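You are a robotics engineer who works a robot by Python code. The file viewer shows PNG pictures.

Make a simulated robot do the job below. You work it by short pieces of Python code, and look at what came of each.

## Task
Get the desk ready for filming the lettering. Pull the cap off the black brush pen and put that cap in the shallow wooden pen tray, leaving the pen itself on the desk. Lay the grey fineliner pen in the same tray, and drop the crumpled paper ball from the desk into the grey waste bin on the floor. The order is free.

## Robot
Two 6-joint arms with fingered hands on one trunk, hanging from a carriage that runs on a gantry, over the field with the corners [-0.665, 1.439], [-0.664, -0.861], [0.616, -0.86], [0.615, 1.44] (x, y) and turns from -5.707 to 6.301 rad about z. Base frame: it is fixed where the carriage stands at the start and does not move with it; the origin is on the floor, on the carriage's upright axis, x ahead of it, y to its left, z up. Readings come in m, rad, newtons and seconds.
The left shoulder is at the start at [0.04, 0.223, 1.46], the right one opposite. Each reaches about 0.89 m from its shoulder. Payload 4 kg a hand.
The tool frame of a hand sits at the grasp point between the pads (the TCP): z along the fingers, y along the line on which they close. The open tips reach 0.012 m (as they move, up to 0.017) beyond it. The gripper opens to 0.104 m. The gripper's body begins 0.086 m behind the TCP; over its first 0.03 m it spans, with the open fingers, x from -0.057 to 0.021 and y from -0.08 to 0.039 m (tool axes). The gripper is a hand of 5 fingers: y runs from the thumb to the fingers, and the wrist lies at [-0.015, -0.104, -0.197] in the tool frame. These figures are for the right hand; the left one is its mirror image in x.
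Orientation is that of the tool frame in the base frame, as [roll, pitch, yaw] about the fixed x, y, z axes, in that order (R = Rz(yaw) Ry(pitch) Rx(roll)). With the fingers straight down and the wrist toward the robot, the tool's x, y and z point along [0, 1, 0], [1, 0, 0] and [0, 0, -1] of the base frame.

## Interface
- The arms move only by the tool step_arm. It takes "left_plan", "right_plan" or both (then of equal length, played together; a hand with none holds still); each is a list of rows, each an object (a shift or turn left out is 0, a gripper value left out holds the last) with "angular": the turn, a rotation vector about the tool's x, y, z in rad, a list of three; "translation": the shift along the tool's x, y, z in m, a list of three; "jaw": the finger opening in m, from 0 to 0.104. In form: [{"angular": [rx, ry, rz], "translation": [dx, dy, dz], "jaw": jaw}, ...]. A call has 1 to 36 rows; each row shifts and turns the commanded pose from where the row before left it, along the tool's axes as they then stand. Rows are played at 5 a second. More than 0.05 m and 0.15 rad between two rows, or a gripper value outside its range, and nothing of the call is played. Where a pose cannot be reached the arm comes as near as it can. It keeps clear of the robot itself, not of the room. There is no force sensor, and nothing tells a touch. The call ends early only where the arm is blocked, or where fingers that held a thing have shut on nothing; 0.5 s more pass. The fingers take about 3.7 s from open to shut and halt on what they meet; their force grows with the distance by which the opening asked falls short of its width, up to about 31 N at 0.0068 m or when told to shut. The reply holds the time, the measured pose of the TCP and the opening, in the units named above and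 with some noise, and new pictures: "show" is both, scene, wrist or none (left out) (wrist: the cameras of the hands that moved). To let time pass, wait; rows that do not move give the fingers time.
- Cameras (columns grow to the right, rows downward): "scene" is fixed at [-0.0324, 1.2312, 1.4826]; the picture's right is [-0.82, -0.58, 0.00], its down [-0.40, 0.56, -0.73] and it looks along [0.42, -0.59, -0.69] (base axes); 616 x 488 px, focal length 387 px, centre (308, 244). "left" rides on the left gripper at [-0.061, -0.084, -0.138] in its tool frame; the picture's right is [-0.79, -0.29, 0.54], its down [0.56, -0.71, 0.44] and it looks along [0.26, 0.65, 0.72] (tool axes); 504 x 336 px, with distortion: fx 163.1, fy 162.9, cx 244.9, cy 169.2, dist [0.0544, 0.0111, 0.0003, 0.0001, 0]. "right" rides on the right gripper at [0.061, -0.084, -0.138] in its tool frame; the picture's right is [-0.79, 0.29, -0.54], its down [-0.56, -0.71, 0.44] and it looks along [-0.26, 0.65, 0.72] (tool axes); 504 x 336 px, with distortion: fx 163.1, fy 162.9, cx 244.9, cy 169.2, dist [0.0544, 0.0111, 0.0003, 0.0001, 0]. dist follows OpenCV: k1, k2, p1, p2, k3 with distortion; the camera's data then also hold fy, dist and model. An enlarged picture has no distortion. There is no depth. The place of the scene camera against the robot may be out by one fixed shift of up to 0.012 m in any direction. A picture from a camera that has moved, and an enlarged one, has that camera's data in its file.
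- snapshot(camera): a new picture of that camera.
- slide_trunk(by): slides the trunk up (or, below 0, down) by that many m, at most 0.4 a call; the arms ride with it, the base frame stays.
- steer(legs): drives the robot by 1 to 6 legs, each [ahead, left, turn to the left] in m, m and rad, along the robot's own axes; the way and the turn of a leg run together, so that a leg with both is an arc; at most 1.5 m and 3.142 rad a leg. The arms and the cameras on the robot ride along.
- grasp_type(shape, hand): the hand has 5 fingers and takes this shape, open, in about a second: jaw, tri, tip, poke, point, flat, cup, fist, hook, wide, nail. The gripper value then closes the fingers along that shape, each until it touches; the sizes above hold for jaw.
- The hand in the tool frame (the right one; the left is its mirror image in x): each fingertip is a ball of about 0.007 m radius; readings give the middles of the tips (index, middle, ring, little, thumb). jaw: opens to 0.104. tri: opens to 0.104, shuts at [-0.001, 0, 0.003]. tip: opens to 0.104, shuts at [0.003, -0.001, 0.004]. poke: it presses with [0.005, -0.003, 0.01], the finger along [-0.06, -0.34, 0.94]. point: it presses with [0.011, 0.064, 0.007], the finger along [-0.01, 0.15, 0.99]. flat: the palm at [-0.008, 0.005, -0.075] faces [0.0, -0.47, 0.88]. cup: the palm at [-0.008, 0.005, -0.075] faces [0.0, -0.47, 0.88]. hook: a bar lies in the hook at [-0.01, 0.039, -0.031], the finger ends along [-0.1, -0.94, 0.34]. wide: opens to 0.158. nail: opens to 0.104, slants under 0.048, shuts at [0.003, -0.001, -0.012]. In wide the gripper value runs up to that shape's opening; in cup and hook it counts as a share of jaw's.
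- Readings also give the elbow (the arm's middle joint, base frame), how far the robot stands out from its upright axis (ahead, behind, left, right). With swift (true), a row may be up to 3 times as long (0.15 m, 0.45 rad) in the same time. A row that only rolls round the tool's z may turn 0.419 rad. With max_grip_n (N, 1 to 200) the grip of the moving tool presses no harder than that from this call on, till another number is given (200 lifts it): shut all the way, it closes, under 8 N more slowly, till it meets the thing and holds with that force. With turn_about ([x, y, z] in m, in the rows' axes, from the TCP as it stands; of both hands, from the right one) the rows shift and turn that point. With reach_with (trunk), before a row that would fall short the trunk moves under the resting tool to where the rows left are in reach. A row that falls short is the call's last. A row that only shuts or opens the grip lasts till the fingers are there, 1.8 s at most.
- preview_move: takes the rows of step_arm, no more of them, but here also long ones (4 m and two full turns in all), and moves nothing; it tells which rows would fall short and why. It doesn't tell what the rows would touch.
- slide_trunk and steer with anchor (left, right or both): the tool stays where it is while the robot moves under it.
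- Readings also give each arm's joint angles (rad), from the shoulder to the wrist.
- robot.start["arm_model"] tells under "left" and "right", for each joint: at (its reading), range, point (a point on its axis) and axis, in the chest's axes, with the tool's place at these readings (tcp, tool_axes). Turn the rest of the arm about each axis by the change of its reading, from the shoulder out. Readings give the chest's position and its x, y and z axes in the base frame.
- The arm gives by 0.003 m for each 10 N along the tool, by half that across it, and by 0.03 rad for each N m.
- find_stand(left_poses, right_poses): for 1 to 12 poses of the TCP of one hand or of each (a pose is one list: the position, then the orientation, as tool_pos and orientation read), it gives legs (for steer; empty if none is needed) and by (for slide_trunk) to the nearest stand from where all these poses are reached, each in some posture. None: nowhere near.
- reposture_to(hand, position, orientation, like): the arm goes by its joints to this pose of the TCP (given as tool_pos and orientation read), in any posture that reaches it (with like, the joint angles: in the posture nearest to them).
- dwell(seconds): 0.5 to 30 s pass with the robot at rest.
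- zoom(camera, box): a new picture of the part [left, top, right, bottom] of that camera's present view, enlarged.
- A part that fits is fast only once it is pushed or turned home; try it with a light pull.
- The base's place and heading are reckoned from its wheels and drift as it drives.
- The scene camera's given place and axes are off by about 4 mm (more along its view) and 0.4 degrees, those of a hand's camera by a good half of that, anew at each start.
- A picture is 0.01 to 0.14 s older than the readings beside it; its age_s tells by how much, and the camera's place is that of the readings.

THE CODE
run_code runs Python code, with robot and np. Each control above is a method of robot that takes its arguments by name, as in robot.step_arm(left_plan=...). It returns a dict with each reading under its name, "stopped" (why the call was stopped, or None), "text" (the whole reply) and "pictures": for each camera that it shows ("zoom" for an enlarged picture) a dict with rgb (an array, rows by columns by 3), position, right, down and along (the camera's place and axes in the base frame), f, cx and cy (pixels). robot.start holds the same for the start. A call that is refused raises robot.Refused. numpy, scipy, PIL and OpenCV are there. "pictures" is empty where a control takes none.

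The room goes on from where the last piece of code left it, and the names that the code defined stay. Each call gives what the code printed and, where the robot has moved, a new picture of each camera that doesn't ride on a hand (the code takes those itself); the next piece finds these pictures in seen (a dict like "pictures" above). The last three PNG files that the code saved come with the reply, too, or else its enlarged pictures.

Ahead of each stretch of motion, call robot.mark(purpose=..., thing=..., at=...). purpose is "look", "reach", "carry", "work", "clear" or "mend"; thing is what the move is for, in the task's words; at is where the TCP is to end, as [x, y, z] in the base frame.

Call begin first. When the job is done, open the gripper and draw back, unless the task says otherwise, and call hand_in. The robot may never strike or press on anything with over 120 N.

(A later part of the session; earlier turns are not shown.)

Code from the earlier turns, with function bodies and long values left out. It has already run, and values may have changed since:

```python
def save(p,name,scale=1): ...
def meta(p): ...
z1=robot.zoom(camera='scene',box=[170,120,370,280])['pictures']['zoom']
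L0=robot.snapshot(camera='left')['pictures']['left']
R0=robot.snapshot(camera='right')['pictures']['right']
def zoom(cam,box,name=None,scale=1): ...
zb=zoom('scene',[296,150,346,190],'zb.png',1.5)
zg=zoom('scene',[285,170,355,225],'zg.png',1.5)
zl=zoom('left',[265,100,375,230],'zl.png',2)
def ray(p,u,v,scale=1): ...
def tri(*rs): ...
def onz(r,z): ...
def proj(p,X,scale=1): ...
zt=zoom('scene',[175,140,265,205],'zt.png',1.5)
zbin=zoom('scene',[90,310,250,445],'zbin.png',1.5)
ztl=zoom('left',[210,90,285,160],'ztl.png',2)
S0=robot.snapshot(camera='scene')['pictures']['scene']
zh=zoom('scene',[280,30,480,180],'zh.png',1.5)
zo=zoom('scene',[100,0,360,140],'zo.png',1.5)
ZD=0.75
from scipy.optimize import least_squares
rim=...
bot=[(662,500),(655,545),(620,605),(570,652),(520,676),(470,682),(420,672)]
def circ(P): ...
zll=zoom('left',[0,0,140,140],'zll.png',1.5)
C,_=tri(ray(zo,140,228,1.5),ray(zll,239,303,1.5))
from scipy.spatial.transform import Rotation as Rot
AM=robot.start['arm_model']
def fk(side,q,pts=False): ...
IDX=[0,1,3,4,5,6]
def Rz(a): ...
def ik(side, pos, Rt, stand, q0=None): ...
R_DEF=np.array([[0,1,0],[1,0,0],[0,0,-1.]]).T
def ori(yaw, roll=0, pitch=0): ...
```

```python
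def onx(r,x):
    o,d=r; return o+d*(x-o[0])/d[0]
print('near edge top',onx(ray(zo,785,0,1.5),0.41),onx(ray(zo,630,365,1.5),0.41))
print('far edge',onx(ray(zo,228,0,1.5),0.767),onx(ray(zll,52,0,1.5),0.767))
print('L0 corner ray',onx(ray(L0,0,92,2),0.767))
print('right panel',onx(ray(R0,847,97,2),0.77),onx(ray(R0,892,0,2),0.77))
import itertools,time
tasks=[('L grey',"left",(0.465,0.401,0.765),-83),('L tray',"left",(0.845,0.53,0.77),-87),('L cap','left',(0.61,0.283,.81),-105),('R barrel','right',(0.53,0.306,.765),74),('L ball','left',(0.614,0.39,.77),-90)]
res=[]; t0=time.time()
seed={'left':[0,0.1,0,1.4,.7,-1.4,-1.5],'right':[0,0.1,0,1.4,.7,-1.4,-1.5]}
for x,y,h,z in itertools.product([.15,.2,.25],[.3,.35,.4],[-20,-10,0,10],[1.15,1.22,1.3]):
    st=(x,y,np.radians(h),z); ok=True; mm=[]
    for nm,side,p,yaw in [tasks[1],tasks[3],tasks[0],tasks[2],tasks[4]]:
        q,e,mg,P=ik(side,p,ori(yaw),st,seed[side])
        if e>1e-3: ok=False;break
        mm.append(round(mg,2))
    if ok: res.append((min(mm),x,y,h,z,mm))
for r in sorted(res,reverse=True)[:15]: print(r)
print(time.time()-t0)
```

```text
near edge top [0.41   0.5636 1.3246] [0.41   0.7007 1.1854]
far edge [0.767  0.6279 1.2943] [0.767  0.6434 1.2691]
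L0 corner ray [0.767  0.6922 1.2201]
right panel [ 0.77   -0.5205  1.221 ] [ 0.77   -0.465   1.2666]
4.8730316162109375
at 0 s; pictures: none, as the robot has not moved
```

```python
def scan(nm,side,p,R,xs,ys,hs,zs,sd=None,top=8):
    res=[]
    for x,y,h,z in itertools.product(xs,ys,hs,zs):
        st=(x,y,np.radians(h),z)
        q,e,mg,P=ik(side,p,R,st,sd or seed[side])
        if e<1e-3: res.append((round(mg,2),x,y,h,z,q.round(2).tolist(),P[3].round(2).tolist()))
    print(nm,len(res))
    for r in sorted(res,reverse=True)[:top]: print('  ',r)
scan('tray','left',(0.845,0.53,0.77),ori(-87),[.2,.25,.3],[.2,.3,.4],[-30,-15,0],[1.15,1.22,1.3],top=40)
scan('Rbarrel','right',(0.53,0.306,.765),ori(74),[.05,.15,.25],[.2,.3,.4],[-15,0,15],[1.22,1.3,1.38],top=40)
```

```text
tray 70
   (np.float64(0.93), 0.3, 0.3, -30, 1.3, [-0.23, 0.91, 0.0, 1.58, 1.53, -1.05, -1.22], [0.57, 0.72, 1.09])
   (np.float64(0.89), 0.25, 0.2, -30, 1.22, [-0.22, 1.23, 0.0, 1.37, 1.95, -1.12, -1.44], [0.56, 0.65, 1.1])
   (np.float64(0.86), 0.25, 0.3, -30, 1.22, [-0.11, 1.05, 0.0, 1.6, 1.62, -1.14, -1.13], [0.56, 0.73, 1.05])
   (np.float64(0.84), 0.3, 0.2, -30, 1.3, [-0.31, 1.08, 0.0, 1.36, 1.87, -1.03, -1.53], [0.58, 0.65, 1.14])
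   (np.float64(0.8), 0.3, 0.4, -30, 1.3, [-0.07, 0.64, 0.0, 1.67, 1.18, -1.21, -1.03], [0.56, 0.75, 1.02])
   (np.float64(0.79), 0.25, 0.3, -30, 1.3, [0.01, 0.82, 0.0, 1.36, 1.46, -1.21, -1.31], [0.55, 0.67, 1.07])
   (np.float64(0.78), 0.25, 0.3, -30, 1.15, [-0.23, 1.34, 0.0, 1.73, 1.87, -0.99, -1.06], [0.57, 0.76, 1.07])
   (np.float64(0.76), 0.25, 0.2, -30, 1.3, [0.0, 0.95, 0.0, 1.11, 1.67, -1.25, -1.58], [0.56, 0.6, 1.1])
   (np.float64(0.72), 0.3, 0.3, -30, 1.22, [-0.42, 1.27, 0.0, 1.79, 1.79, -0.83, -1.09], [0.6, 0.76, 1.11])
   (np.float64(0.72), 0.25, 0.4, -30, 1.3, [0.11, 0.6, 0.0, 1.46, 1.17, -1.29, -1.14], [0.55, 0.71, 1.02])
   (np.float64(0.68), 0.25, 0.4, -30, 1.22, [0.07, 0.75, 0.0, 1.69, 1.27, -1.33, -0.93], [0.55, 0.75, 0.97])
   (np.float64(0.67), 0.25, 0.4, -30, 1.15, [0.07, 0.9, 0.0, 1.84, 1.39, -1.34, -0.78], [0.57, 0.78, 0.94])
   (np.float64(0.67), 0.2, 0.4, -30, 1.3, [0.32, 0.56, 0.0, 1.19, 1.14, -1.34, -1.27], [0.54, 0.67, 1.03])
   (np.float64(0.67), 0.2, 0.3, -30, 1.3, [0.28, 0.73, 0.0, 1.06, 1.35, -1.34, -1.44], [0.55, 0.62, 1.06])
   (np.float64(0.66), 0.2, 0.3, -30, 1.15, [0.13, 1.05, 0.0, 1.51, 1.61, -1.35, -1.08], [0.54, 0.71, 0.99])
   (np.float64(0.66), 0.2, 0.2, -30, 1.15, [0.05, 1.21, 0.0, 1.28, 1.84, -1.35, -1.36], [0.54, 0.63, 1.03])
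   (np.float64(0.65), 0.2, 0.3, -30, 1.22, [0.17, 0.89, 0.0, 1.35, 1.48, -1.36, -1.22], [0.54, 0.67, 1.01])
   (np.float64(0.62), 0.3, 0.4, -30, 1.22, [-0.13, 0.83, 0.0, 1.89, 1.29, -1.2, -0.82], [0.57, 0.79, 0.99])
   (np.float64(0.61), 0.2, 0.4, -15, 1.3, [0.71, 0.21, 0.0, 0.74, 0.81, -1.4, -1.5], [0.55, 0.61, 1.07])
   (np.float64(0.61), 0.2, 0.2, -30, 1.22, [0.17, 1.02, 0.0, 1.1, 1.65, -1.4, -1.48], [0.54, 0.6, 1.05])
   (np.float64(0.59), 0.2, 0.2, -30, 1.3, [0.43, 0.83, 0.0, 0.65, 1.41, -1.42, -1.77], [0.58, 0.53, 1.1])
   (np.float64(0.58), 0.2, 0.4, -30, 1.22, [0.27, 0.67, 0.0, 1.46, 1.22, -1.43, -1.06], [0.54, 0.71, 0.97])
   (np.float64(0.53), 0.3, 0.2, -15, 1.3, [0.26, 0.65, 0.0, 1.2, 1.27, -1.48, -1.52], [0.55, 0.58, 1.04])
   (np.float64(0.52), 0.3, 0.3, -15, 1.3, [0.24, 0.47, 0.0, 1.38, 1.08, -1.49, -1.34], [0.54, 0.63, 1.01])
   (np.float64(0.52), 0.25, 0.4, -15, 1.3, [0.46, 0.22, 0.0, 1.17, 0.83, -1.49, -1.35], [0.54, 0.63, 1.01])
   (np.float64(0.52), 0.2, 0.4, -30, 1.15, [0.28, 0.78, 0.0, 1.61, 1.31, -1.49, -0.9], [0.55, 0.73, 0.92])
   (np.float64(0.51), 0.25, 0.3, -15, 1.3, [0.45, 0.42, 0.0, 1.09, 1.01, -1.5, -1.46], [0.54, 0.6, 1.03])
   (np.float64(0.49), 0.25, 0.2, -15, 1.3, [0.54, 0.56, 0.0, 0.82, 1.12, -1.52, -1.69], [0.56, 0.54, 1.07])
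   (np.float64(0.49), 0.2, 0.3, -15, 1.3, [0.79, 0.37, 0.0, 0.53, 0.92, -1.41, -1.7], [0.57, 0.56, 1.1])
   (np.float64(0.48), 0.3, 0.4, -15, 1.3, [0.28, 0.23, 0.0, 1.44, 0.84, -1.52, -1.26], [0.53, 0.65, 0.99])
   (np.float64(0.48), 0.3, 0.4, -30, 1.15, [-0.16, 1.08, 0.0, 2.04, 1.44, -1.11, -0.67], [0.6, 0.83, 0.98])
   (np.float64(0.48), 0.3, 0.2, -15, 1.22, [0.19, 0.79, 0.0, 1.47, 1.41, -1.52, -1.31], [0.53, 0.62, 0.99])
   (np.float64(0.47), 0.3, 0.2, -15, 1.15, [0.18, 0.93, 0.0, 1.62, 1.54, -1.54, -1.16], [0.53, 0.65, 0.95])
   (np.float64(0.42), 0.3, 0.3, -15, 1.22, [0.22, 0.57, 0.0, 1.63, 1.18, -1.59, -1.14], [0.53, 0.66, 0.94])
   (np.float64(0.42), 0.3, 0.2, 0, 1.3, [0.67, 0.28, 0.0, 0.79, 0.86, -1.59, -1.74], [0.57, 0.52, 1.06])
   (np.float64(0.41), 0.3, 0.3, 0, 1.3, [0.56, 0.12, 0.0, 1.03, 0.75, -1.6, -1.56], [0.55, 0.56, 1.03])
   (np.float64(0.4), 0.2, 0.4, -15, 1.22, [0.64, 0.24, 0.0, 1.13, 0.83, -1.61, -1.28], [0.53, 0.63, 0.97])
   (np.float64(0.38), 0.25, 0.2, -15, 1.22, [0.44, 0.67, 0.0, 1.19, 1.25, -1.63, -1.43], [0.54, 0.58, 0.99])
   (np.float64(0.38), 0.2, 0.3, -15, 1.22, [0.64, 0.43, 0.0, 1.04, 0.99, -1.63, -1.4], [0.54, 0.59, 0.99])
   (np.float64(0.37), 0.25, 0.3, -15, 1.22, [0.41, 0.5, 0.0, 1.38, 1.09, -1.64, -1.25], [0.53, 0.62, 0.96])
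Rbarrel 28
   (np.float64(0.51), 0.05, 0.4, 15, 1.3, [0.04, 0.11, 0.0, 1.75, 0.66, -1.42, -0.99], [0.2, 0.17, 0.96])
   (np.float64(0.49), 0.05, 0.4, 15, 1.38, [0.07, 0.09, 0.0, 1.46, 0.68, -1.22, -1.16], [0.21, 0.18, 1.04])
   (np.float64(0.44), 0.15, 0.4, 15, 1.38, [-0.22, 0.03, 0.0, 1.75, 0.61, -1.22, -1.14], [0.21, 0.17, 1.04])
   (np.float64(0.44), 0.15, 0.4, 15, 1.3, [-0.25, 0.04, 0.0, 2.03, 0.58, -1.42, -0.99], [0.2, 0.17, 0.96])
   (np.float64(0.39), 0.05, 0.4, 15, 1.22, [0.06, 0.14, 0.0, 1.97, 0.68, -1.61, -0.84], [0.21, 0.16, 0.88])
   (np.float64(0.35), 0.25, 0.4, 15, 1.38, [-0.48, -0.05, 0.0, 1.94, 0.55, -1.17, -1.21], [0.21, 0.18, 1.06])
   (np.float64(0.29), 0.25, 0.4, 15, 1.3, [-0.53, -0.08, 0.0, 2.22, 0.5, -1.39, -1.1], [0.2, 0.19, 0.99])
   (np.float64(0.27), 0.05, 0.3, 15, 1.38, [0.14, -0.14, 0.0, 1.36, 0.44, -1.18, -1.14], [0.21, 0.16, 1.05])
   (np.float64(0.26), 0.15, 0.4, 15, 1.22, [-0.22, 0.06, 0.0, 2.26, 0.59, -1.64, -0.84], [0.21, 0.16, 0.88])
   (np.float64(0.25), 0.05, 0.4, 0, 1.38, [0.28, -0.15, 0.0, 1.18, 0.49, -1.28, -1.36], [0.21, 0.23, 1.06])
   (np.float64(0.23), 0.05, 0.3, 15, 1.3, [0.12, -0.17, 0.0, 1.64, 0.38, -1.42, -1.03], [0.2, 0.17, 0.97])
   (np.float64(0.21), 0.05, 0.4, 0, 1.3, [0.24, -0.19, 0.0, 1.49, 0.43, -1.52, -1.24], [0.2, 0.24, 0.98])
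   (np.float64(0.2), 0.15, 0.4, 0, 1.38, [-0.03, -0.2, 0.0, 1.56, 0.43, -1.37, -1.37], [0.21, 0.25, 1.04])
   (np.float64(0.19), 0.05, 0.3, 15, 1.22, [0.15, -0.21, 0.0, 1.85, 0.33, -1.65, -0.95], [0.21, 0.19, 0.89])
   (np.float64(0.17), 0.05, 0.4, 0, 1.22, [0.26, -0.23, 0.0, 1.71, 0.39, -1.74, -1.14], [0.21, 0.26, 0.9])
   (np.float64(0.16), 0.15, 0.3, 15, 1.38, [-0.14, -0.25, 0.0, 1.65, 0.35, -1.21, -1.18], [0.21, 0.17, 1.05])
   (np.float64(0.15), 0.25, 0.4, 0, 1.38, [-0.31, -0.25, 0.0, 1.81, 0.4, -1.37, -1.44], [0.22, 0.26, 1.05])
   (np.float64(0.14), 0.15, 0.4, 0, 1.3, [-0.05, -0.26, 0.0, 1.83, 0.37, -1.6, -1.28], [0.2, 0.27, 0.97])
   (np.float64(0.08), 0.15, 0.3, 15, 1.3, [-0.16, -0.32, 0.0, 1.91, 0.26, -1.45, -1.12], [0.2, 0.2, 0.97])
   (np.float64(0.08), 0.05, 0.2, 15, 1.38, [0.25, -0.32, 0.0, 1.14, 0.26, -1.06, -1.09], [0.23, 0.13, 1.07])
   (np.float64(0.07), 0.15, 0.4, 0, 1.22, [-0.01, -0.33, 0.0, 2.04, 0.3, -1.84, -1.21], [0.22, 0.29, 0.89])
   (np.float64(0.06), 0.25, 0.4, 0, 1.3, [-0.34, -0.34, 0.0, 2.08, 0.31, -1.62, -1.4], [0.21, 0.29, 0.98])
   (np.float64(0.06), 0.05, 0.3, 0, 1.38, [0.32, -0.34, 0.0, 1.05, 0.3, -1.16, -1.31], [0.22, 0.19, 1.08])
   (np.float64(0.05), 0.25, 0.4, 15, 1.22, [-0.5, -0.13, 0.0, 2.46, 0.46, -1.64, -1.01], [0.2, 0.2, 0.91])
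   (np.float64(0.05), 0.05, 0.4, -15, 1.38, [0.5, -0.35, 0.0, 0.76, 0.36, -1.19, -1.52], [0.24, 0.24, 1.11])
   (np.float64(0.02), 0.25, 0.3, 15, 1.38, [-0.41, -0.38, 0.0, 1.84, 0.27, -1.18, -1.31], [0.22, 0.19, 1.07])
   (np.float64(0.01), 0.05, 0.2, 15, 1.3, [0.21, -0.39, 0.0, 1.44, 0.16, -1.31, -1.03], [0.2, 0.15, 0.99])
   (np.float64(0.0), 0.15, 0.4, -15, 1.38, [0.11, -0.4, 0.0, 1.31, 0.25, -1.39, -1.56], [0.23, 0.29, 1.07])
at 0 s; pictures: none, as the robot has not moved
```

```python
for s in (45,-45): print(s, ori(74.4,0,s)[:,2])
bE=np.array([0.5075,0.312,0.757]); ax=np.array([0.963,-0.269,0]); 
def evalst(st,tasks):
    out=[]
    for nm,side,p,R in tasks:
        q,e,mg,P=ik(side,p,R,st,seed[side])
        if e>1e-3: return None
        out.append((nm,round(mg,2),q.round(2).tolist(),P[3].round(2).tolist()))
    return out
up=np.array([0,0,1.])
PS=-45 if ori(74.4,0,-45)[1,2]>0 else 45
tA=[('Rb','right',bE+.02*ax+.008*up,ori(74.4)),('Rh','right',bE+.02*ax+.10*up,ori(74.4,0,PS)),('Lh','left',bE+.108*ax+.10*up,ori(-105.6,0,PS)),('Lp','left',bE+.15*ax+.10*up,ori(-105.6,0,PS))]
res=[]
for x,y,h,z in itertools.product([0,.05,.1,.15],[.33,.37,.41,.45],[-10,-5,0,5],[1.3,1.35]):
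    o=evalst((x,y,np.radians(h),z),tA)
    if o: res.append((min(a[1] for a in o),x,y,h,z,o))
for r in sorted(res,reverse=True)[:10]: print(r[:5]); [print('    ',a) for a in r[5]]
tB=[('tray','left',(0.845,0.53,0.77),ori(-87)),('grey','left',(0.465,0.401,0.765),ori(-83)),('cap','left',(0.89,0.495,0.77),ori(-90)),('ball','left',(0.614,0.39,.77),ori(-90))]
res=[]
for x,y,h,z in itertools.product([.15,.2,.24],[.2,.25,.3,.35],[-35,-28,-20],[1.25,1.3]):
    st=(x,y,np.radians(h),z); o=evalst(st,tB)
    if o:
        sh=np.array([x,y,z])+Rz(st[2])@[.04,.223,0]
        seg=[np.array([.41,.71-t,1.187+t]) for t in np.linspace(0,.22,23)]
        d=min(np.linalg.norm(sh-s) for s in seg)
        res.append((min(a[1] for a in o),x,y,h,z,round(d,3),o))
for r in sorted([r for r in res if r[5]>.15],reverse=True)[:8]: print(r[:6]); [print('    ',a) for a in r[6]]
```

```text
45 [-0.1902 -0.6811 -0.7071]
-45 [ 0.1902  0.6811 -0.7071]
(np.float64(0.12), 0.15, 0.45, -10, 1.3)
     ('Rb', np.float64(0.12), [0.05, -0.28, 0.0, 1.71, 0.36, -1.68, -1.41], [0.21, 0.31, 0.97])
     ('Rh', np.float64(0.54), [-0.0, 0.18, 0.0, 1.74, 1.59, -1.47, -1.39], [0.17, 0.16, 0.96])
     ('Lh', np.float64(0.19), [0.44, -0.21, 0.0, 1.15, 1.24, -1.58, -1.55], [0.38, 0.56, 1.01])
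     ('Lp', np.float64(0.21), [0.64, -0.19, 0.0, 0.82, 1.28, -1.52, -1.67], [0.44, 0.56, 1.05])
(np.float64(0.11), 0.15, 0.45, -5, 1.3)
     ('Rb', np.float64(0.21), [-0.0, -0.19, 0.0, 1.79, 0.45, -1.66, -1.33], [0.21, 0.29, 0.96])
     ('Rh', np.float64(0.66), [-0.08, 0.3, 0.0, 1.8, 1.69, -1.34, -1.39], [0.17, 0.12, 0.97])
     ('Lh', np.float64(0.11), [0.51, -0.29, 0.0, 1.01, 1.18, -1.6, -1.61], [0.39, 0.56, 1.03])
     ('Lp', np.float64(0.15), [0.84, -0.26, 0.0, 0.41, 1.28, -1.47, -1.86], [0.47, 0.56, 1.1])
(np.float64(0.08), 0.15, 0.41, -5, 1.3)
     ('Rb', np.float64(0.08), [-0.01, -0.32, 0.0, 1.77, 0.32, -1.64, -1.37], [0.21, 0.29, 0.97])
     ('Rh', np.float64(0.57), [-0.09, 0.17, 0.0, 1.84, 1.56, -1.37, -1.36], [0.16, 0.13, 0.96])
     ('Lh', np.float64(0.18), [0.46, -0.22, 0.0, 1.1, 1.23, -1.66, -1.58], [0.38, 0.54, 1.01])
     ('Lp', np.float64(0.2), [0.68, -0.2, 0.0, 0.73, 1.27, -1.58, -1.72], [0.44, 0.54, 1.06])
(np.float64(0.04), 0.15, 0.37, 0, 1.3)
     ('Rb', np.float64(0.04), [-0.06, -0.36, 0.0, 1.8, 0.27, -1.59, -1.32], [0.2, 0.27, 0.98])
     ('Rh', np.float64(0.54), [-0.17, 0.14, 0.0, 1.91, 1.51, -1.28, -1.35], [0.16, 0.1, 0.96])
     ('Lh', np.float64(0.18), [0.5, -0.23, 0.0, 1.04, 1.23, -1.72, -1.61], [0.38, 0.52, 1.02])
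     ('Lp', np.float64(0.19), [0.78, -0.21, 0.0, 0.55, 1.26, -1.62, -1.81], [0.45, 0.52, 1.08])
(np.float64(0.0), 0.15, 0.41, -10, 1.3)
     ('Rb', np.float64(0.0), [0.03, -0.4, 0.0, 1.69, 0.24, -1.65, -1.44], [0.21, 0.31, 0.98])
     ('Rh', np.float64(0.46), [-0.02, 0.06, 0.0, 1.78, 1.47, -1.49, -1.37], [0.17, 0.16, 0.96])
     ('Lh', np.float64(0.26), [0.39, -0.14, 0.0, 1.23, 1.31, -1.63, -1.52], [0.38, 0.55, 1.0])
     ('Lp', np.float64(0.27), [0.57, -0.13, 0.0, 0.94, 1.32, -1.59, -1.62], [0.43, 0.54, 1.03])
(np.float64(0.07), 0.24, 0.2, -20, 1.25, np.float64(0.186))
     ('tray', np.float64(0.49), [0.35, 0.76, 0.0, 1.11, 1.34, -1.52, -1.49], [0.54, 0.58, 1.03])
     ('grey', np.float64(0.07), [-1.08, 0.81, 0.0, 2.45, 0.8, -0.71, -0.73], [0.26, 0.7, 1.11])
     ('cap', np.float64(0.42), [0.65, 0.61, 0.0, 0.78, 1.12, -1.58, -1.65], [0.6, 0.51, 1.04])
     ('ball', np.float64(0.31), [-0.49, 0.82, 0.0, 2.2, 1.19, -1.1, -0.9], [0.36, 0.66, 1.03])
(np.float64(0.06), 0.2, 0.25, -28, 1.25, np.float64(0.17))
     ('tray', np.float64(0.59), [0.27, 0.84, 0.0, 1.12, 1.44, -1.41, -1.42], [0.54, 0.61, 1.04])
     ('grey', np.float64(0.06), [-1.0, 0.64, 0.0, 2.45, 0.72, -0.81, -0.65], [0.25, 0.71, 1.08])
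     ('cap', np.float64(0.49), [0.62, 0.69, 0.0, 0.76, 1.19, -1.52, -1.6], [0.6, 0.54, 1.05])
     ('ball', np.float64(0.33), [-0.51, 0.84, 0.0, 2.19, 1.15, -1.01, -0.78], [0.39, 0.69, 1.04])
(np.float64(0.03), 0.24, 0.25, -20, 1.25, np.float64(0.153))
     ('tray', np.float64(0.5), [0.33, 0.69, 0.0, 1.24, 1.28, -1.51, -1.37], [0.54, 0.61, 1.01])
     ('grey', np.float64(0.03), [-0.88, 0.37, 0.0, 2.48, 0.73, -1.14, -0.92], [0.18, 0.64, 1.02])
     ('cap', np.float64(0.43), [0.59, 0.54, 0.0, 0.95, 1.09, -1.57, -1.52], [0.59, 0.55, 1.02])
     ('ball', np.float64(0.3), [-0.36, 0.51, 0.0, 2.22, 1.0, -1.38, -0.91], [0.34, 0.63, 0.96])
(np.float64(0.02), 0.24, 0.25, -28, 1.25, np.float64(0.158))
     ('tray', np.float64(0.73), [0.03, 0.95, 0.0, 1.36, 1.58, -1.28, -1.33], [0.54, 0.66, 1.05])
     ('grey', np.float64(0.02), [-1.08, 0.5, 0.0, 2.49, 0.67, -0.85, -0.77], [0.23, 0.69, 1.08])
     ('cap', np.float64(0.55), [0.33, 0.77, 0.0, 1.13, 1.36, -1.46, -1.42], [0.59, 0.59, 1.03])
     ('ball', np.float64(0.23), [-0.64, 0.85, 0.0, 2.28, 1.06, -0.94, -0.73], [0.4, 0.71, 1.05])
(np.float64(0.02), 0.24, 0.2, -28, 1.3, np.float64(0.158))
     ('tray', np.float64(0.67), [0.15, 0.87, 0.0, 1.02, 1.55, -1.34, -1.6], [0.56, 0.58, 1.09])
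     ('grey', np.float64(0.02), [-1.13, 0.66, 0.0, 2.3, 0.84, -0.58, -0.86], [0.27, 0.67, 1.16])
     ('cap', np.float64(0.56), [0.51, 0.73, 0.0, 0.68, 1.29, -1.45, -1.75], [0.62, 0.51, 1.09])
     ('ball', np.float64(0.41), [-0.7, 0.9, 0.0, 2.11, 1.22, -0.78, -0.94], [0.4, 0.67, 1.12])
at 0 s; pictures: none, as the robot has not moved
```

```python
tB=[('tray','left',(0.855,0.53,0.77),ori(-87)),('grey','left',(0.475,0.403,0.765),ori(-83)),('cap','left',(0.88,0.495,0.77),ori(-85))]
res=[]
for x,y,h,z in itertools.product([.12,.15,.18,.21,.24,.27],[.1,.15,.2,.25,.3,.35],[-35,-25,-15,-5],[1.2,1.25,1.3]):
    st=(x,y,np.radians(h),z)
    sh=np.array([x,y,z])+Rz(st[2])@[.04,.223,0]
    d=min(np.linalg.norm(sh-s) for s in seg)
    if d<.15 or np.linalg.norm(sh-[.88,.6,.965])>.68: continue
    o=evalst(st,tB)
    if o: res.append((min(a[1] for a in o),x,y,h,z,round(d,3),o))
for r in sorted(res,reverse=True)[:8]: print(r[:6]); [print('    ',a) for a in r[6]]
res=[]
for x,y,h,z in itertools.product([.05,.1,.15],[.38,.42,.46],[-5,0,5],[1.28]):
  for hx,hy,yw in itertools.product([.44,.48],[.33,.38],[74.4,85]):
    a2=Rz(np.radians(yw-90))@[1,0,0]; g=np.array([hx,hy,.87])
    tA=[('Rb','right',bE+.02*ax+.008*up,ori(74.4)),('Rh','right',g,ori(yw,0,-40)),('Lh','left',g+.088*a2,ori(yw-180,0,-45)),('Lp','left',g+.13*a2,ori(yw-180,0,-45))]
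    o=evalst((x,y,np.radians(h),z),tA)
    if o: res.append((min(a[1] for a in o),x,y,h,z,hx,hy,yw,o))
for r in sorted(res,reverse=True)[:8]: print(r[:8]); [print('    ',a) for a in r[8]]
```

```text
(np.float64(0.14), 0.27, 0.15, -15, 1.3, np.float64(0.178))
     ('tray', np.float64(0.48), [0.62, 0.63, 0.0, 0.62, 1.14, -1.53, -1.84], [0.6, 0.5, 1.09])
     ('grey', np.float64(0.14), [-1.01, 0.82, 0.0, 2.26, 1.05, -0.68, -1.04], [0.26, 0.65, 1.15])
     ('cap', np.float64(0.5), [0.71, 0.56, 0.0, 0.53, 1.07, -1.47, -1.81], [0.62, 0.48, 1.1])
(np.float64(0.13), 0.24, 0.25, -5, 1.25, np.float64(0.168))
     ('tray', np.float64(0.42), [0.81, 0.28, 0.0, 0.7, 0.84, -1.59, -1.65], [0.57, 0.54, 1.04])
     ('grey', np.float64(0.13), [-0.51, 0.03, 0.0, 2.38, 0.66, -1.67, -1.21], [0.16, 0.49, 0.94])
     ('cap', np.float64(0.34), [1.0, 0.21, 0.0, 0.37, 0.77, -1.44, -1.71], [0.6, 0.51, 1.09])
(np.float64(0.12), 0.27, 0.15, -5, 1.25, np.float64(0.213))
     ('tray', np.float64(0.38), [0.84, 0.44, 0.0, 0.57, 0.92, -1.62, -1.82], [0.59, 0.49, 1.07])
     ('grey', np.float64(0.12), [-0.83, 0.85, 0.0, 2.39, 1.07, -0.97, -0.98], [0.2, 0.64, 1.07])
     ('cap', np.float64(0.3), [0.98, 0.37, 0.0, 0.34, 0.84, -1.51, -1.84], [0.62, 0.47, 1.1])
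(np.float64(0.11), 0.24, 0.2, -25, 1.3, np.float64(0.155))
     ('tray', np.float64(0.58), [0.34, 0.78, 0.0, 0.89, 1.39, -1.42, -1.65], [0.57, 0.56, 1.08])
     ('grey', np.float64(0.11), [-1.05, 0.68, 0.0, 2.29, 0.88, -0.66, -0.89], [0.27, 0.67, 1.14])
     ('cap', np.float64(0.6), [0.44, 0.7, 0.0, 0.83, 1.28, -1.41, -1.61], [0.59, 0.53, 1.08])
(np.float64(0.11), 0.21, 0.25, -15, 1.25, np.float64(0.171))
     ('tray', np.float64(0.44), [0.71, 0.48, 0.0, 0.78, 1.0, -1.57, -1.6], [0.56, 0.55, 1.04])
     ('grey', np.float64(0.11), [-0.64, 0.34, 0.0, 2.41, 0.79, -1.35, -0.95], [0.17, 0.61, 0.97])
     ('cap', np.float64(0.52), [0.85, 0.41, 0.0, 0.58, 0.91, -1.49, -1.62], [0.59, 0.52, 1.06])
(np.float64(0.11), 0.18, 0.25, -25, 1.25, np.float64(0.18))
     ('tray', np.float64(0.49), [0.6, 0.69, 0.0, 0.78, 1.2, -1.51, -1.59], [0.56, 0.56, 1.05])
     ('grey', np.float64(0.11), [-0.84, 0.67, 0.0, 2.41, 0.82, -0.92, -0.68], [0.24, 0.71, 1.05])
     ('cap', np.float64(0.54), [0.76, 0.6, 0.0, 0.59, 1.08, -1.47, -1.61], [0.59, 0.52, 1.07])
(np.float64(0.11), 0.15, 0.3, -35, 1.25, np.float64(0.166))
     ('tray', np.float64(0.6), [0.41, 0.84, 0.0, 0.89, 1.4, -1.4, -1.48], [0.55, 0.6, 1.05])
     ('grey', np.float64(0.11), [-0.87, 0.64, 0.0, 2.4, 0.7, -0.85, -0.51], [0.27, 0.74, 1.05])
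     ('cap', np.float64(0.61), [0.58, 0.75, 0.0, 0.74, 1.25, -1.4, -1.49], [0.58, 0.56, 1.06])
(np.float64(0.1), 0.18, 0.3, -25, 1.25, np.float64(0.152))
     ('tray', np.float64(0.51), [0.55, 0.63, 0.0, 0.94, 1.16, -1.5, -1.46], [0.55, 0.6, 1.03])
     ('grey', np.float64(0.1), [-0.66, 0.29, 0.0, 2.41, 0.69, -1.28, -0.83], [0.19, 0.65, 0.97])
     ('cap', np.float64(0.55), [0.68, 0.54, 0.0, 0.78, 1.05, -1.46, -1.47], [0.58, 0.56, 1.04])
(np.float64(0.26), 0.05, 0.46, -5, 1.28, 0.48, 0.38, 85)
     ('Rb', np.float64(0.26), [0.29, -0.14, 0.0, 1.49, 0.49, -1.62, -1.29], [0.2, 0.27, 0.96])
     ('Rh', np.float64(0.37), [0.17, 0.04, 0.0, 1.71, 1.39, -1.63, -1.27], [0.16, 0.21, 0.95])
     ('Lh', np.float64(0.27), [0.47, -0.13, 0.0, 1.23, 1.31, -1.55, -1.44], [0.29, 0.62, 0.99])
     ('Lp', np.float64(0.29), [0.65, -0.11, 0.0, 0.92, 1.34, -1.51, -1.56], [0.34, 0.62, 1.03])
(np.float64(0.25), 0.05, 0.46, -5, 1.28, 0.44, 0.38, 85)
     ('Rb', np.float64(0.26), [0.29, -0.14, 0.0, 1.49, 0.49, -1.62, -1.29], [0.2, 0.27, 0.96])
     ('Rh', np.float64(0.38), [0.05, 0.06, 0.0, 1.85, 1.41, -1.63, -1.24], [0.12, 0.21, 0.94])
     ('Lh', np.float64(0.25), [0.33, -0.15, 0.0, 1.43, 1.28, -1.58, -1.38], [0.24, 0.61, 0.97])
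     ('Lp', np.float64(0.27), [0.48, -0.13, 0.0, 1.21, 1.31, -1.54, -1.45], [0.29, 0.62, 0.99])
(np.float64(0.25), 0.05, 0.42, 0, 1.28, 0.48, 0.38, 85)
     ('Rb', np.float64(0.25), [0.23, -0.15, 0.0, 1.57, 0.47, -1.6, -1.22], [0.2, 0.25, 0.96])
     ('Rh', np.float64(0.43), [0.1, 0.03, 0.0, 1.8, 1.36, -1.56, -1.23], [0.16, 0.19, 0.94])
     ('Lh', np.float64(0.27), [0.52, -0.14, 0.0, 1.14, 1.32, -1.61, -1.48], [0.29, 0.6, 1.0])
     ('Lp', np.float64(0.28), [0.73, -0.12, 0.0, 0.77, 1.34, -1.56, -1.63], [0.34, 0.6, 1.05])
(np.float64(0.25), 0.05, 0.42, 0, 1.28, 0.44, 0.38, 85)
     ('Rb', np.float64(0.25), [0.23, -0.15, 0.0, 1.57, 0.47, -1.6, -1.22], [0.2, 0.25, 0.96])
     ('Rh', np.float64(0.44), [-0.01, 0.04, 0.0, 1.93, 1.36, -1.55, -1.21], [0.12, 0.18, 0.94])
     ('Lh', np.float64(0.25), [0.37, -0.15, 0.0, 1.37, 1.3, -1.65, -1.41], [0.24, 0.59, 0.97])
     ('Lp', np.float64(0.26), [0.53, -0.14, 0.0, 1.12, 1.31, -1.61, -1.49], [0.29, 0.59, 1.0])
(np.float64(0.24), 0.1, 0.46, -5, 1.28, 0.48, 0.38, 85)
     ('Rb', np.float64(0.25), [0.15, -0.16, 0.0, 1.69, 0.48, -1.68, -1.28], [0.2, 0.28, 0.95])
     ('Rh', np.float64(0.38), [0.02, 0.06, 0.0, 1.89, 1.42, -1.63, -1.24], [0.16, 0.21, 0.94])
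     ('Lh', np.float64(0.24), [0.29, -0.16, 0.0, 1.48, 1.27, -1.58, -1.37], [0.28, 0.61, 0.96])
     ('Lp', np.float64(0.26), [0.44, -0.14, 0.0, 1.27, 1.3, -1.55, -1.43], [0.33, 0.62, 0.98])
(np.float64(0.24), 0.05, 0.38, 5, 1.28, 0.48, 0.38, 85)
     ('Rb', np.float64(0.24), [0.18, -0.16, 0.0, 1.63, 0.44, -1.56, -1.15], [0.2, 0.22, 0.95])
     ('Rh', np.float64(0.42), [0.05, 0.01, 0.0, 1.86, 1.31, -1.48, -1.2], [0.16, 0.16, 0.94])
     ('Lh', np.float64(0.26), [0.59, -0.14, 0.0, 1.02, 1.32, -1.67, -1.54], [0.29, 0.58, 1.01])
     ('Lp', np.float64(0.27), [0.94, -0.14, 0.0, 0.37, 1.34, -1.58, -1.83], [0.37, 0.59, 1.1])
(np.float64(0.24), 0.05, 0.38, 5, 1.28, 0.44, 0.38, 85)
     ('Rb', np.float64(0.24), [0.18, -0.16, 0.0, 1.63, 0.44, -1.56, -1.15], [0.2, 0.22, 0.95])
     ('Rh', np.float64(0.4), [-0.07, 0.0, 0.0, 1.99, 1.3, -1.49, -1.19], [0.12, 0.16, 0.93])
     ('Lh', np.float64(0.24), [0.43, -0.16, 0.0, 1.28, 1.31, -1.72, -1.45], [0.24, 0.57, 0.98])
     ('Lp', np.float64(0.25), [0.6, -0.15, 0.0, 1.0, 1.31, -1.67, -1.55], [0.29, 0.57, 1.02])
(np.float64(0.22), 0.1, 0.42, 0, 1.28, 0.48, 0.38, 85)
     ('Rb', np.float64(0.22), [0.09, -0.18, 0.0, 1.75, 0.44, -1.64, -1.22], [0.2, 0.26, 0.95])
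     ('Rh', np.float64(0.44), [-0.04, 0.04, 0.0, 1.96, 1.36, -1.55, -1.21], [0.16, 0.18, 0.94])
     ('Lh', np.float64(0.24), [0.34, -0.16, 0.0, 1.42, 1.29, -1.66, -1.4], [0.28, 0.59, 0.97])
     ('Lp', np.float64(0.25), [0.49, -0.15, 0.0, 1.19, 1.31, -1.62, -1.47], [0.33, 0.59, 0.99])
at 0 s; pictures: none, as the robot has not moved
```

```python
from scipy.spatial.transform import Slerp
def eul(R): return Rot.from_matrix(R).as_euler('xyz')
def mat(e): return Rot.from_euler('xyz',e).as_matrix()
def read(n=1):
    rs=[robot.snapshot(camera='scene') for _ in range(n)]
    return rs
r=robot.snapshot(camera='scene'); print(r.keys()); print(r['text'])
ST=robot.start
def pose(side,r=None):
    r=r or ST
    return np.array(r[side+'_tool_pos']),mat(r[side+'_orientation'])
def row(p0,R0,p1,R1,jaw=None):
    d={'translation':(R0.T@(p1-p0)).tolist(),'angular':Rot.from_matrix(R0.T@R1).as_rotvec().tolist()}
    if jaw is not None: d['jaw']=float(jaw)
    return d
def rel(st,p,R,now=(0,0,0,1.46)):
    B=Rz(now[2])@Rz(st[2]).T
    return B@(np.array(p)-[st[0],st[1],st[3]])+[now[0],now[1],now[3]],B@R
def prev(**kw):
    a={}
    for side,ps in kw.items():
        p,R=pose(side); rows=[]
        for p1,R1 in ps: rows.append(row(p,R,np.array(p1),R1)); p,R=np.array(p1),R1
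        a[side+'_plan']=rows
    r=robot.preview_move(**a); print(r['text'][:900])
A=(0.07,0.42,0,1.28); a2=Rz(np.radians(-5))@[1,0,0]; g=np.array([.48,.38,.87])
Lw=(np.array([.57,.52,.92]),ori(-95,0,-35))
prev(left=[rel(A,*Lw),rel(A,*Lw),rel(A,*Lw),rel(A,g+.088*a2,ori(-95,0,-45)),rel(A,g+.14*a2,ori(-95,0,-45))],
     right=[rel(A,bE+.02*ax+.1*up,ori(74.4)),rel(A,bE+.02*ax+.008*up,ori(74.4)),rel(A,g,ori(85,0,-40)),rel(A,g,ori(85,0,-40)),rel(A,g,ori(85,0,-40))])
B=(0.21,0.25,np.radians(-17),1.28)
prev(left=[rel(B,(0.88,.495,.85),ori(-85)),rel(B,(0.88,.495,.77),ori(-85)),rel(B,(0.85,.495,.85),ori(-85)),rel(B,(0.49,.403,.82),ori(-83)),rel(B,(0.475,.403,.765),ori(-83))])
```

```text
dict_keys(['stopped', 'text', 'taken', 'pictures'])
taken
right hand would fall short: row 1 (row 1: the arm would meet the robot's body; short by 0.004 m and 0.017 rad; another posture of the arm reaches the last pose; with reach_with the robot looks for a place from which the rows are in reach)
left fingertips at the last pose, as now bent (base frame): [[0.536, -0.095, 1.088], [0.557, -0.098, 1.088], [0.578, -0.097, 1.09], [0.603, -0.083, 1.1], [0.554, -0.012, 1.006]]
right fingertips at the last pose, as now bent (base frame): [[0.403, 0.007, 1.085], [0.424, 0.007, 1.085], [0.445, 0.003, 1.088], [0.467, -0.014, 1.099], [0.406, -0.083, 1.01]]
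left hand would fall short: row 2 (row 2: the arm is stretched; short by 0.008 m and 0.0 rad; another posture of the arm reaches the last pose; with reach_with the robot looks for a place from which the rows are in reach)
left fingertips at the last pose, as now bent (base frame): [[0.223, 0.166, 0.942], [0.242, 0.173, 0.941], [0.262, 0.182, 0.945], [0.282, 0.195, 0.963], [0.185, 0.277, 0.943]]
at 0 s; pictures: scene
```

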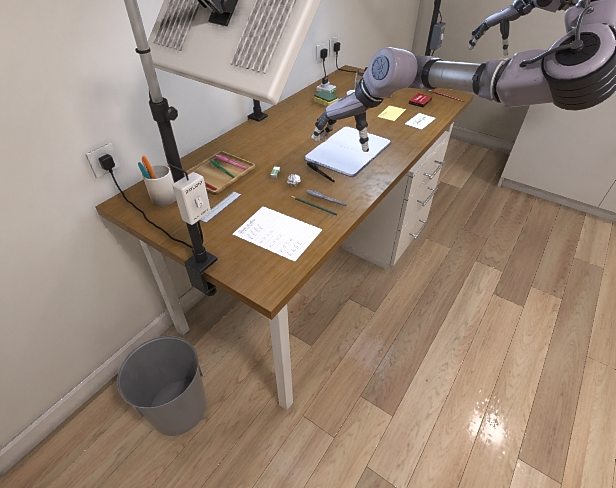

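```python
def prev(short=True,**kw):
    a={}
    for side,ps in kw.items():
        p,R=pose(side); rows=[]
        for p1,R1 in ps: rows.append(row(p,R,np.array(p1),R1)); p,R=np.array(p1),R1
        a[side+'_plan']=rows
    r=robot.preview_move(**a)
    print(' | '.join(l for l in r['text'].split('\n') if 'fingertips' not in l or not short)); return r
for A in [(0.07,0.45,0,1.28),(0.07,0.48,0,1.28),(0.03,0.45,0,1.28),(0.07,0.42,np.radians(6),1.28)]:
    print(A)
    for p,R in [(bE+.02*ax+.1*up,ori(74.4)),(bE+.02*ax+.008*up,ori(74.4))]: print('   q',ik('right',p,R,A,seed['right'])[0].round(2))
    prev(right=[rel(A,bE+.02*ax+.1*up,ori(74.4)),rel(A,bE+.02*ax+.008*up,ori(74.4)),rel(A,bE+.02*ax+.008*up+[0,.015,0],ori(72))])
    for gy in (0.38,0.41,0.44):
        g=np.array([.48,gy,.87]); Lw=(np.array([.57,gy+.12,.92]),ori(-95,0,-35))
        print('  gy',gy,ik('left',g+.088*a2,ori(-95,0,-45),A,seed['left'])[0].round(2),ik('right',g,ori(85,0,-40),A,seed['right'])[0].round(2))
        prev(left=[rel(A,*Lw),rel(A,g+.088*a2,ori(-95,0,-45)),rel(A,g+.14*a2,ori(-95,0,-45))],
             right=[rel(A,g,ori(85,0,-40))]*3)
```

```text
(0.07, 0.45, 0, 1.28)
   q [ 0.22 -0.09  0.    1.89  0.55 -1.87 -1.05]
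   q [ 0.17 -0.08  0.    1.66  0.54 -1.62 -1.2 ]
every row is in reach
  gy 0.38 [ 0.45 -0.21  0.    1.23  1.25 -1.61 -1.46] [ 0.04  0.14  0.    1.86  1.46 -1.52 -1.22]
every row is in reach
  gy 0.41 [ 0.44 -0.14  0.    1.26  1.31 -1.63 -1.44] [ 0.04  0.03  0.    1.86  1.36 -1.56 -1.22]
every row is in reach
  gy 0.44 [ 0.44 -0.08  0.    1.28  1.37 -1.65 -1.43] [ 0.04 -0.07  0.    1.86  1.26 -1.58 -1.23]
every row is in reach
(0.07, 0.48, 0, 1.28)
   q [ 0.22  0.02  0.    1.9   0.67 -1.85 -1.02]
   q [ 0.17  0.01  0.    1.67  0.63 -1.62 -1.2 ]
every row is in reach
  gy 0.38 [ 0.47 -0.26  0.    1.19  1.19 -1.57 -1.47] [ 0.04  0.24  0.    1.84  1.56 -1.5  -1.24]
left hand would fall short: row 2 (row 2: the arm would meet the robot's body; short by 0.018 m and 0.017 rad; another posture of the arm reaches the last pose; with reach_with the robot looks for a place from which the rows are in reach)
  gy 0.41 [ 0.45 -0.21  0.    1.23  1.25 -1.61 -1.46] [ 0.04  0.14  0.    1.86  1.46 -1.52 -1.22]
every row is in reach
  gy 0.44 [ 0.44 -0.14  0.    1.26  1.31 -1.63 -1.44] [ 0.04  0.03  0.    1.86  1.36 -1.56 -1.22]
every row is in reach
(0.03, 0.45, 0, 1.28)
   q [ 0.33 -0.08  0.    1.74  0.56 -1.82 -1.07]
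   q [ 0.29 -0.07  0.    1.5   0.55 -1.58 -1.22]
every row is in reach
  gy 0.38 [ 0.62 -0.18  0.    0.96  1.28 -1.56 -1.55] [ 0.16  0.12  0.    1.72  1.45 -1.54 -1.25]
left hand would fall short: row 3 (row 3: the arm is stretched; short by 0.02 m and 0.0 rad; the last pose is in reach with the trunk moved by -0.05 m; with reach_with the robot looks for a place from which the rows are in reach)
  gy 0.41 [ 0.61 -0.13  0.    0.99  1.33 -1.59 -1.54] [ 0.16  0.03  0.    1.72  1.36 -1.55 -1.25]
left hand would fall short: row 3 (row 3: the arm is stretched; short by 0.016 m and 0.0 rad; the last pose is in reach with the trunk moved by -0.15 m; with reach_with the robot looks for a place from which the rows are in reach)
  gy 0.44 [ 0.6  -0.07  0.    1.02  1.37 -1.63 -1.53] [ 0.16 -0.06  0.    1.72  1.27 -1.57 -1.25]
left hand would fall short: row 3 (row 3: the arm is stretched; short by 0.013 m and 0.0 rad; the last pose is in reach with the trunk moved by -0.15 m; with reach_with the robot looks for a place from which the rows are in reach)
(0.07, 0.42, np.float64(0.10471975511965978), 1.28)
   q [ 0.15 -0.04  0.    1.98  0.57 -1.82 -0.96]
   q [ 0.1  -0.04  0.    1.75  0.56 -1.58 -1.11]
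every row is in reach
  gy 0.38 [ 0.52 -0.25  0.    1.11  1.22 -1.66 -1.51] [-0.04  0.19  0.    1.94  1.46 -1.4  -1.19]
every row is in reach
  gy 0.41 [ 0.52 -0.19  0.    1.13  1.28 -1.69 -1.5 ] [-0.03  0.07  0.    1.94  1.36 -1.45 -1.19]
every row is in reach
  gy 0.44 [ 0.52 -0.13  0.    1.14  1.33 -1.72 -1.5 ] [-0.02 -0.04  0.    1.93  1.25 -1.49 -1.2 ]
every row is in reach
at 0 s; pictures: scene
```

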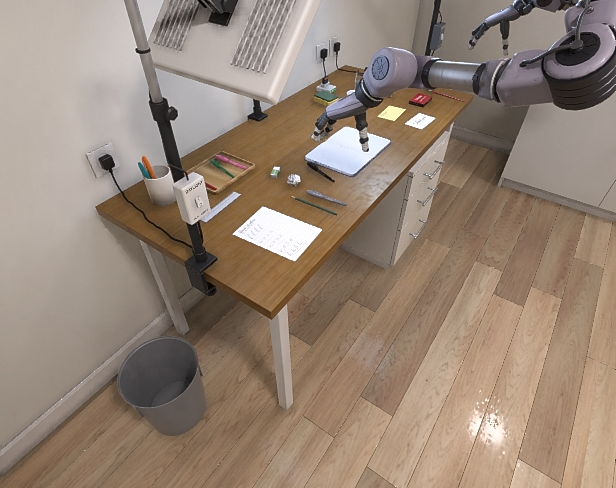

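```python
from scipy.interpolate import PchipInterpolator
LOG=[]
def upd(r,show=True):
    global ST
    if 'left_tool_pos' in r or 'right_tool_pos' in r:
        ST={**ST,**r}; LOG.append({k:v for k,v in r.items() if k!='pictures'})
    if show: status(r)
    return r
def status(r=None):
    r=r or ST
    print('t',r.get('time_s'),'stopped:',r.get('stopped'),'base',r.get('robot x, y, heading'),'chest',r.get('chest position'))
    for s in ('left','right'):
        if s+'_tool_pos' in r: print(' ',s,r[s+'_tool_pos'],r[s+'_orientation'],'w',r[s+'_width'],'q',r[s+'_joint angles'])
def profile(n,ramp=2):
    w=np.minimum(1,np.minimum(np.arange(1,n+1),np.arange(n,0,-1))/(ramp+1.0)); return np.cumsum(w)/w.sum()
def curve(p0,R0,wps,vmax,wmax):
    P=np.array([p0]+[np.array(w[0],float) for w in wps]); Rs=Rot.from_matrix([R0]+[w[1] for w in wps])
    dt=[max(np.linalg.norm(P[i+1]-P[i])/(wps[i][2] if len(wps[i])>2 else vmax),(Rs[i].inv()*Rs[i+1]).magnitude()/wmax,1e-3) for i in range(len(wps))]
    T=np.r_[0,np.cumsum(dt)]
    return PchipInterpolator(T/T[-1],P),Slerp(T/T[-1],Rs),T[-1]
def plan(vmax=0.04,wmax=0.13,n=None,ramp=2,start=None,**kw):
    # kw: left/right = list of (p,R[,vmax]); left_jaw/right_jaw = target opening
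    cs={s:curve(*((start or {}).get(s) or pose(s)),kw[s],vmax,wmax) for s in ('left','right') if kw.get(s)}
    n=n or int(np.ceil(max(c[2] for c in cs.values())))+ramp
    while True:
        out={}; ok=True
        for s,(fp,fr,_) in cs.items():
            u=np.r_[0,np.clip(profile(n,ramp),0,1)]; P=fp(u); Rm=fr(u).as_matrix(); j=kw.get(s+'_jaw')
            rows=[row(P[i],Rm[i],P[i+1],Rm[i+1],j) for i in range(n)]
            if max(np.linalg.norm(r['translation']) for r in rows)>.049 or max(np.linalg.norm(r['angular']) for r in rows)>.148: ok=False
            out[s+'_plan']=rows
        if ok: return out
        n+=1
def go(extra=None,check=True,quiet=False,**kw):
    pl=plan(**kw)
    if check:
        t=robot.preview_move(**pl)['text']
        if 'fall short' in t: print('NOT RUN:',t); raise RuntimeError('short')
    return upd(robot.step_arm(**pl,**(extra or {})),not quiet)
def stand():
    c=ST['chest position']; a=ST['chest axes'][0]; return (c[0],c[1],np.arctan2(a[1],a[0]),c[2])
A=(0.08,0.45,0,1.30)
g=np.array([.48,.41,.87]); RL=ori(-95,0,-45); RR=ori(85,0,-40)
Lw=g+.088*a2-0.07*RL[:,2]
Rpre=bE+.02*ax+.075*up
robot.mark(purpose='reach',thing='black brush pen',at=Rpre.tolist())
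upd(robot.grasp_type(shape='tri',hand='right'),False)
upd(robot.grasp_type(shape='tri',hand='left'),False)
print(ST['right_fingertips'])
upd(robot.slide_trunk(by=-0.16))
now=stand()
r=go(left=[rel(A,Lw,RL,now)],right=[rel(A,Rpre,ori(74.4),now)],left_jaw=0.04,right_jaw=0.03)
print(r['text'])
L1=robot.snapshot(camera='left')['pictures']['left']; save(L1,'L1.png',2)
R1=robot.snapshot(camera='right')['pictures']['right']; save(R1,'R1.png',2)
```

```text
[[0.0116, 0.0575, 0.0032], [-0.0099, 0.059, 0.0039], [-0.0264, -0.0074, -0.0555], [-0.0425, -0.0102, -0.0622], [-0.0002, -0.0603, 0.0022]]
t 4.3 stopped: None base [0.0033, 0.0033, 0.0] chest [0.0002, -0.0003, 1.2995]
  left [0.3959, 0.4711, 0.8405] [3.139, 0.0, 1.57] w 0.1038 q [-0.45, 0.942, 0.0, 1.958, 0.564, -0.764, 0.457]
  right [0.284, -0.3117, 0.8773] [-3.141, 0.001, 1.57] w 0.1037 q [-0.668, 0.387, 0.0, 2.484, 0.105, -1.152, 0.333]
t 8.1 stopped: None base [0.0033, 0.0033, 0.0] chest [0.0, -0.0002, 1.2995]
  left [0.4942, 0.0013, 0.9195] [2.359, 0.004, -0.088] w 0.0403 q [0.41, -0.044, 0.0, 1.421, 1.41, -1.684, -1.319]
  right [0.4466, -0.1421, 0.8297] [-3.139, -0.001, 2.871] w 0.0293 q [0.162, -0.089, 0.0, 1.822, 0.539, -1.759, -1.129]
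time_s: 8.1
left_tool_pos: [0.4942, 0.0013, 0.9195]
left_orientation: [2.359, 0.004, -0.088]
left_width: 0.0403
left_shape: tri
left_fingertips: [[-0.0075, 0.0276, 0.0038], [0.0095, 0.0272, 0.0041], [0.0254, -0.0073, -0.0545], [0.0416, -0.0108, -0.0612], [-0.0005, -0.0277, 0.0036]]
left_joint angles: [0.41, -0.044, 0.0, 1.421, 1.41, -1.684, -1.319]
left_elbow: [0.2064, 0.2085, 0.9962]
right_tool_pos: [0.4466, -0.1421, 0.8297]
right_orientation: [-3.139, -0.001, 2.871]
right_width: 0.0293
right_shape: tri
right_fingertips: [[0.0073, 0.0219, 0.0043], [-0.0098, 0.0223, 0.0041], [-0.0258, -0.0071, -0.056], [-0.0425, -0.0102, -0.0622], [0.0004, -0.0228, 0.0024]]
right_joint angles: [0.162, -0.089, 0.0, 1.822, 0.539, -1.759, -1.129]
right_elbow: [0.1256, -0.1947, 0.9661]
left joints allow a turn about the tool's z of: [0.524, -0.873]
right joints allow a turn about the tool's z of: [0.524, -0.524]
trunk travel left (down, up): [-0.553, 0.247]
robot x, y, heading: [0.0033, 0.0033, 0.0]
stands out: [0.573, 0.094, 0.281, 0.298]
chest position: [0.0, -0.0002, 1.2995]
chest axes: [[1.0, 0.0, -0.0002], [0.0, 1.0, 0.0001], [0.0002, -0.0001, 1.0]]
at 8 s; pictures: scene, L1.png, R1.png
```

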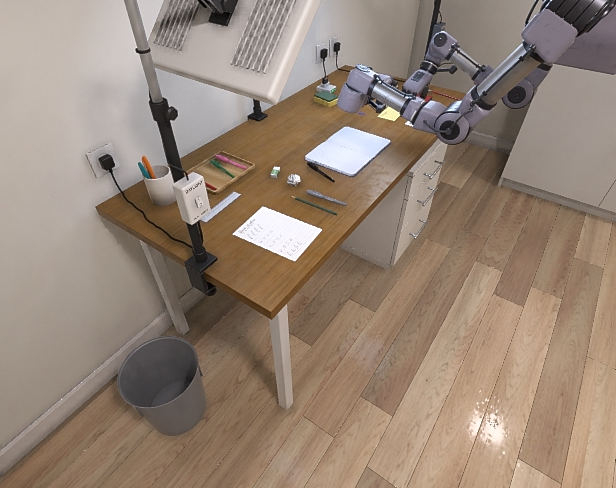

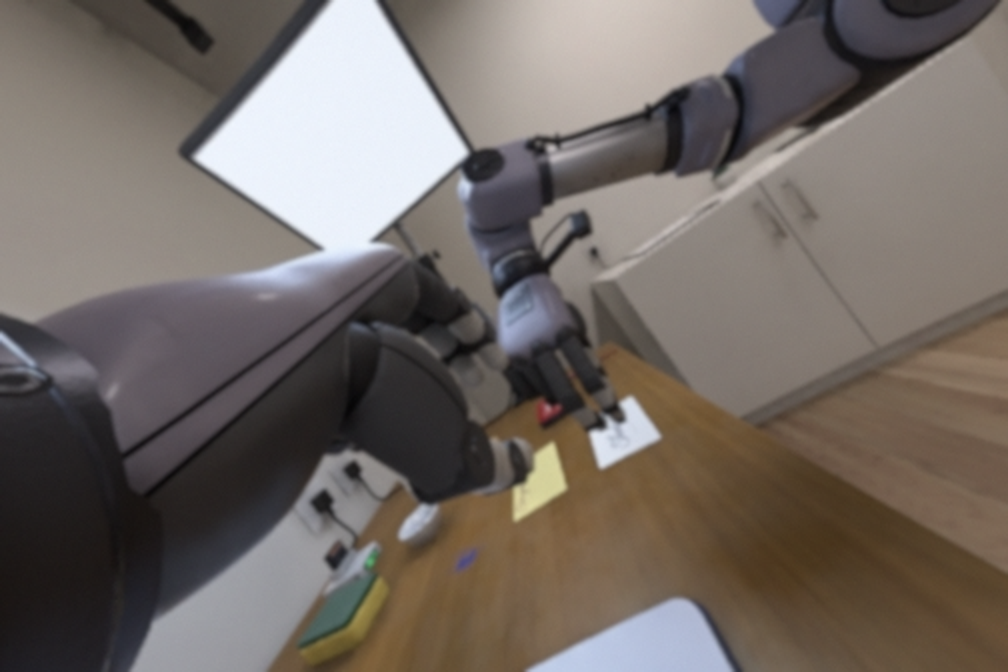

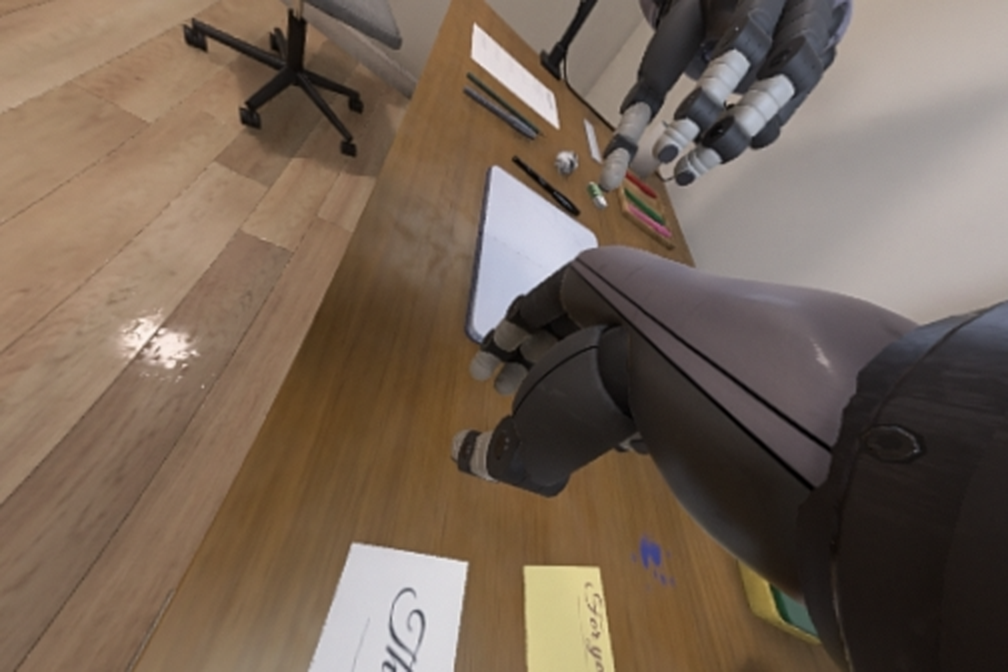

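```python
r1a=zoom('right',[215,0,345,130],'r1a.png',2)
r1b=zoom('right',[150,260,350,336],'r1b.png',2)
l1a=zoom('left',[215,175,345,295],'l1a.png',2)
r1c=zoom('right',[205,150,285,250])
ST1=dict(ST)
robot.mark(purpose='reach',thing='black brush pen',at=Rpre.tolist())
r=upd(robot.steer(legs=[[0.08,0.45,0]]))
print(r['text'])
```

```text
t 11.0 stopped: None base [0.0784, 0.4566, -0.004] chest [0.0809, 0.4562, 1.2998]
  left [0.5745, 0.457, 0.9193] [2.355, 0.004, -0.085] w 0.0403 q [0.412, -0.044, 0.0, 1.415, 1.414, -1.682, -1.323]
  right [0.527, 0.3138, 0.8304] [-3.139, -0.001, 2.871] w 0.0293 q [0.162, -0.089, 0.0, 1.824, 0.539, -1.758, -1.127]
time_s: 11.0
left_tool_pos: [0.5745, 0.457, 0.9193]
left_orientation: [2.355, 0.004, -0.085]
left_width: 0.0403
left_shape: tri
left_fingertips: [[-0.0075, 0.0276, 0.0038], [0.0095, 0.0272, 0.0041], [0.0254, -0.0073, -0.0545], [0.0416, -0.0108, -0.0612], [-0.0005, -0.0277, 0.0036]]
left_joint angles: [0.412, -0.044, 0.0, 1.415, 1.414, -1.682, -1.323]
left_elbow: [0.2839, 0.6638, 0.9963]
right_tool_pos: [0.527, 0.3138, 0.8304]
right_orientation: [-3.139, -0.001, 2.871]
right_width: 0.0293
right_shape: tri
right_fingertips: [[0.0073, 0.0219, 0.0043], [-0.0098, 0.0223, 0.0041], [-0.0265, -0.007, -0.0555], [-0.0425, -0.0102, -0.0622], [0.0004, -0.0228, 0.0024]]
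right_joint angles: [0.162, -0.089, 0.0, 1.824, 0.539, -1.758, -1.127]
right_elbow: [0.2044, 0.2642, 0.9671]
trunk travel left (down, up): [-0.552, 0.248]
robot x, y, heading: [0.0784, 0.4566, -0.004]
stands out: [0.573, 0.094, 0.281, 0.298]
chest position: [0.0809, 0.4562, 1.2998]
chest axes: [[1.0, 0.0015, 0.0001], [-0.0015, 1.0, -0.0001], [-0.0001, 0.0001, 1.0]]
at 11 s; pictures: scene, r1a.png, r1b.png, l1a.png
```

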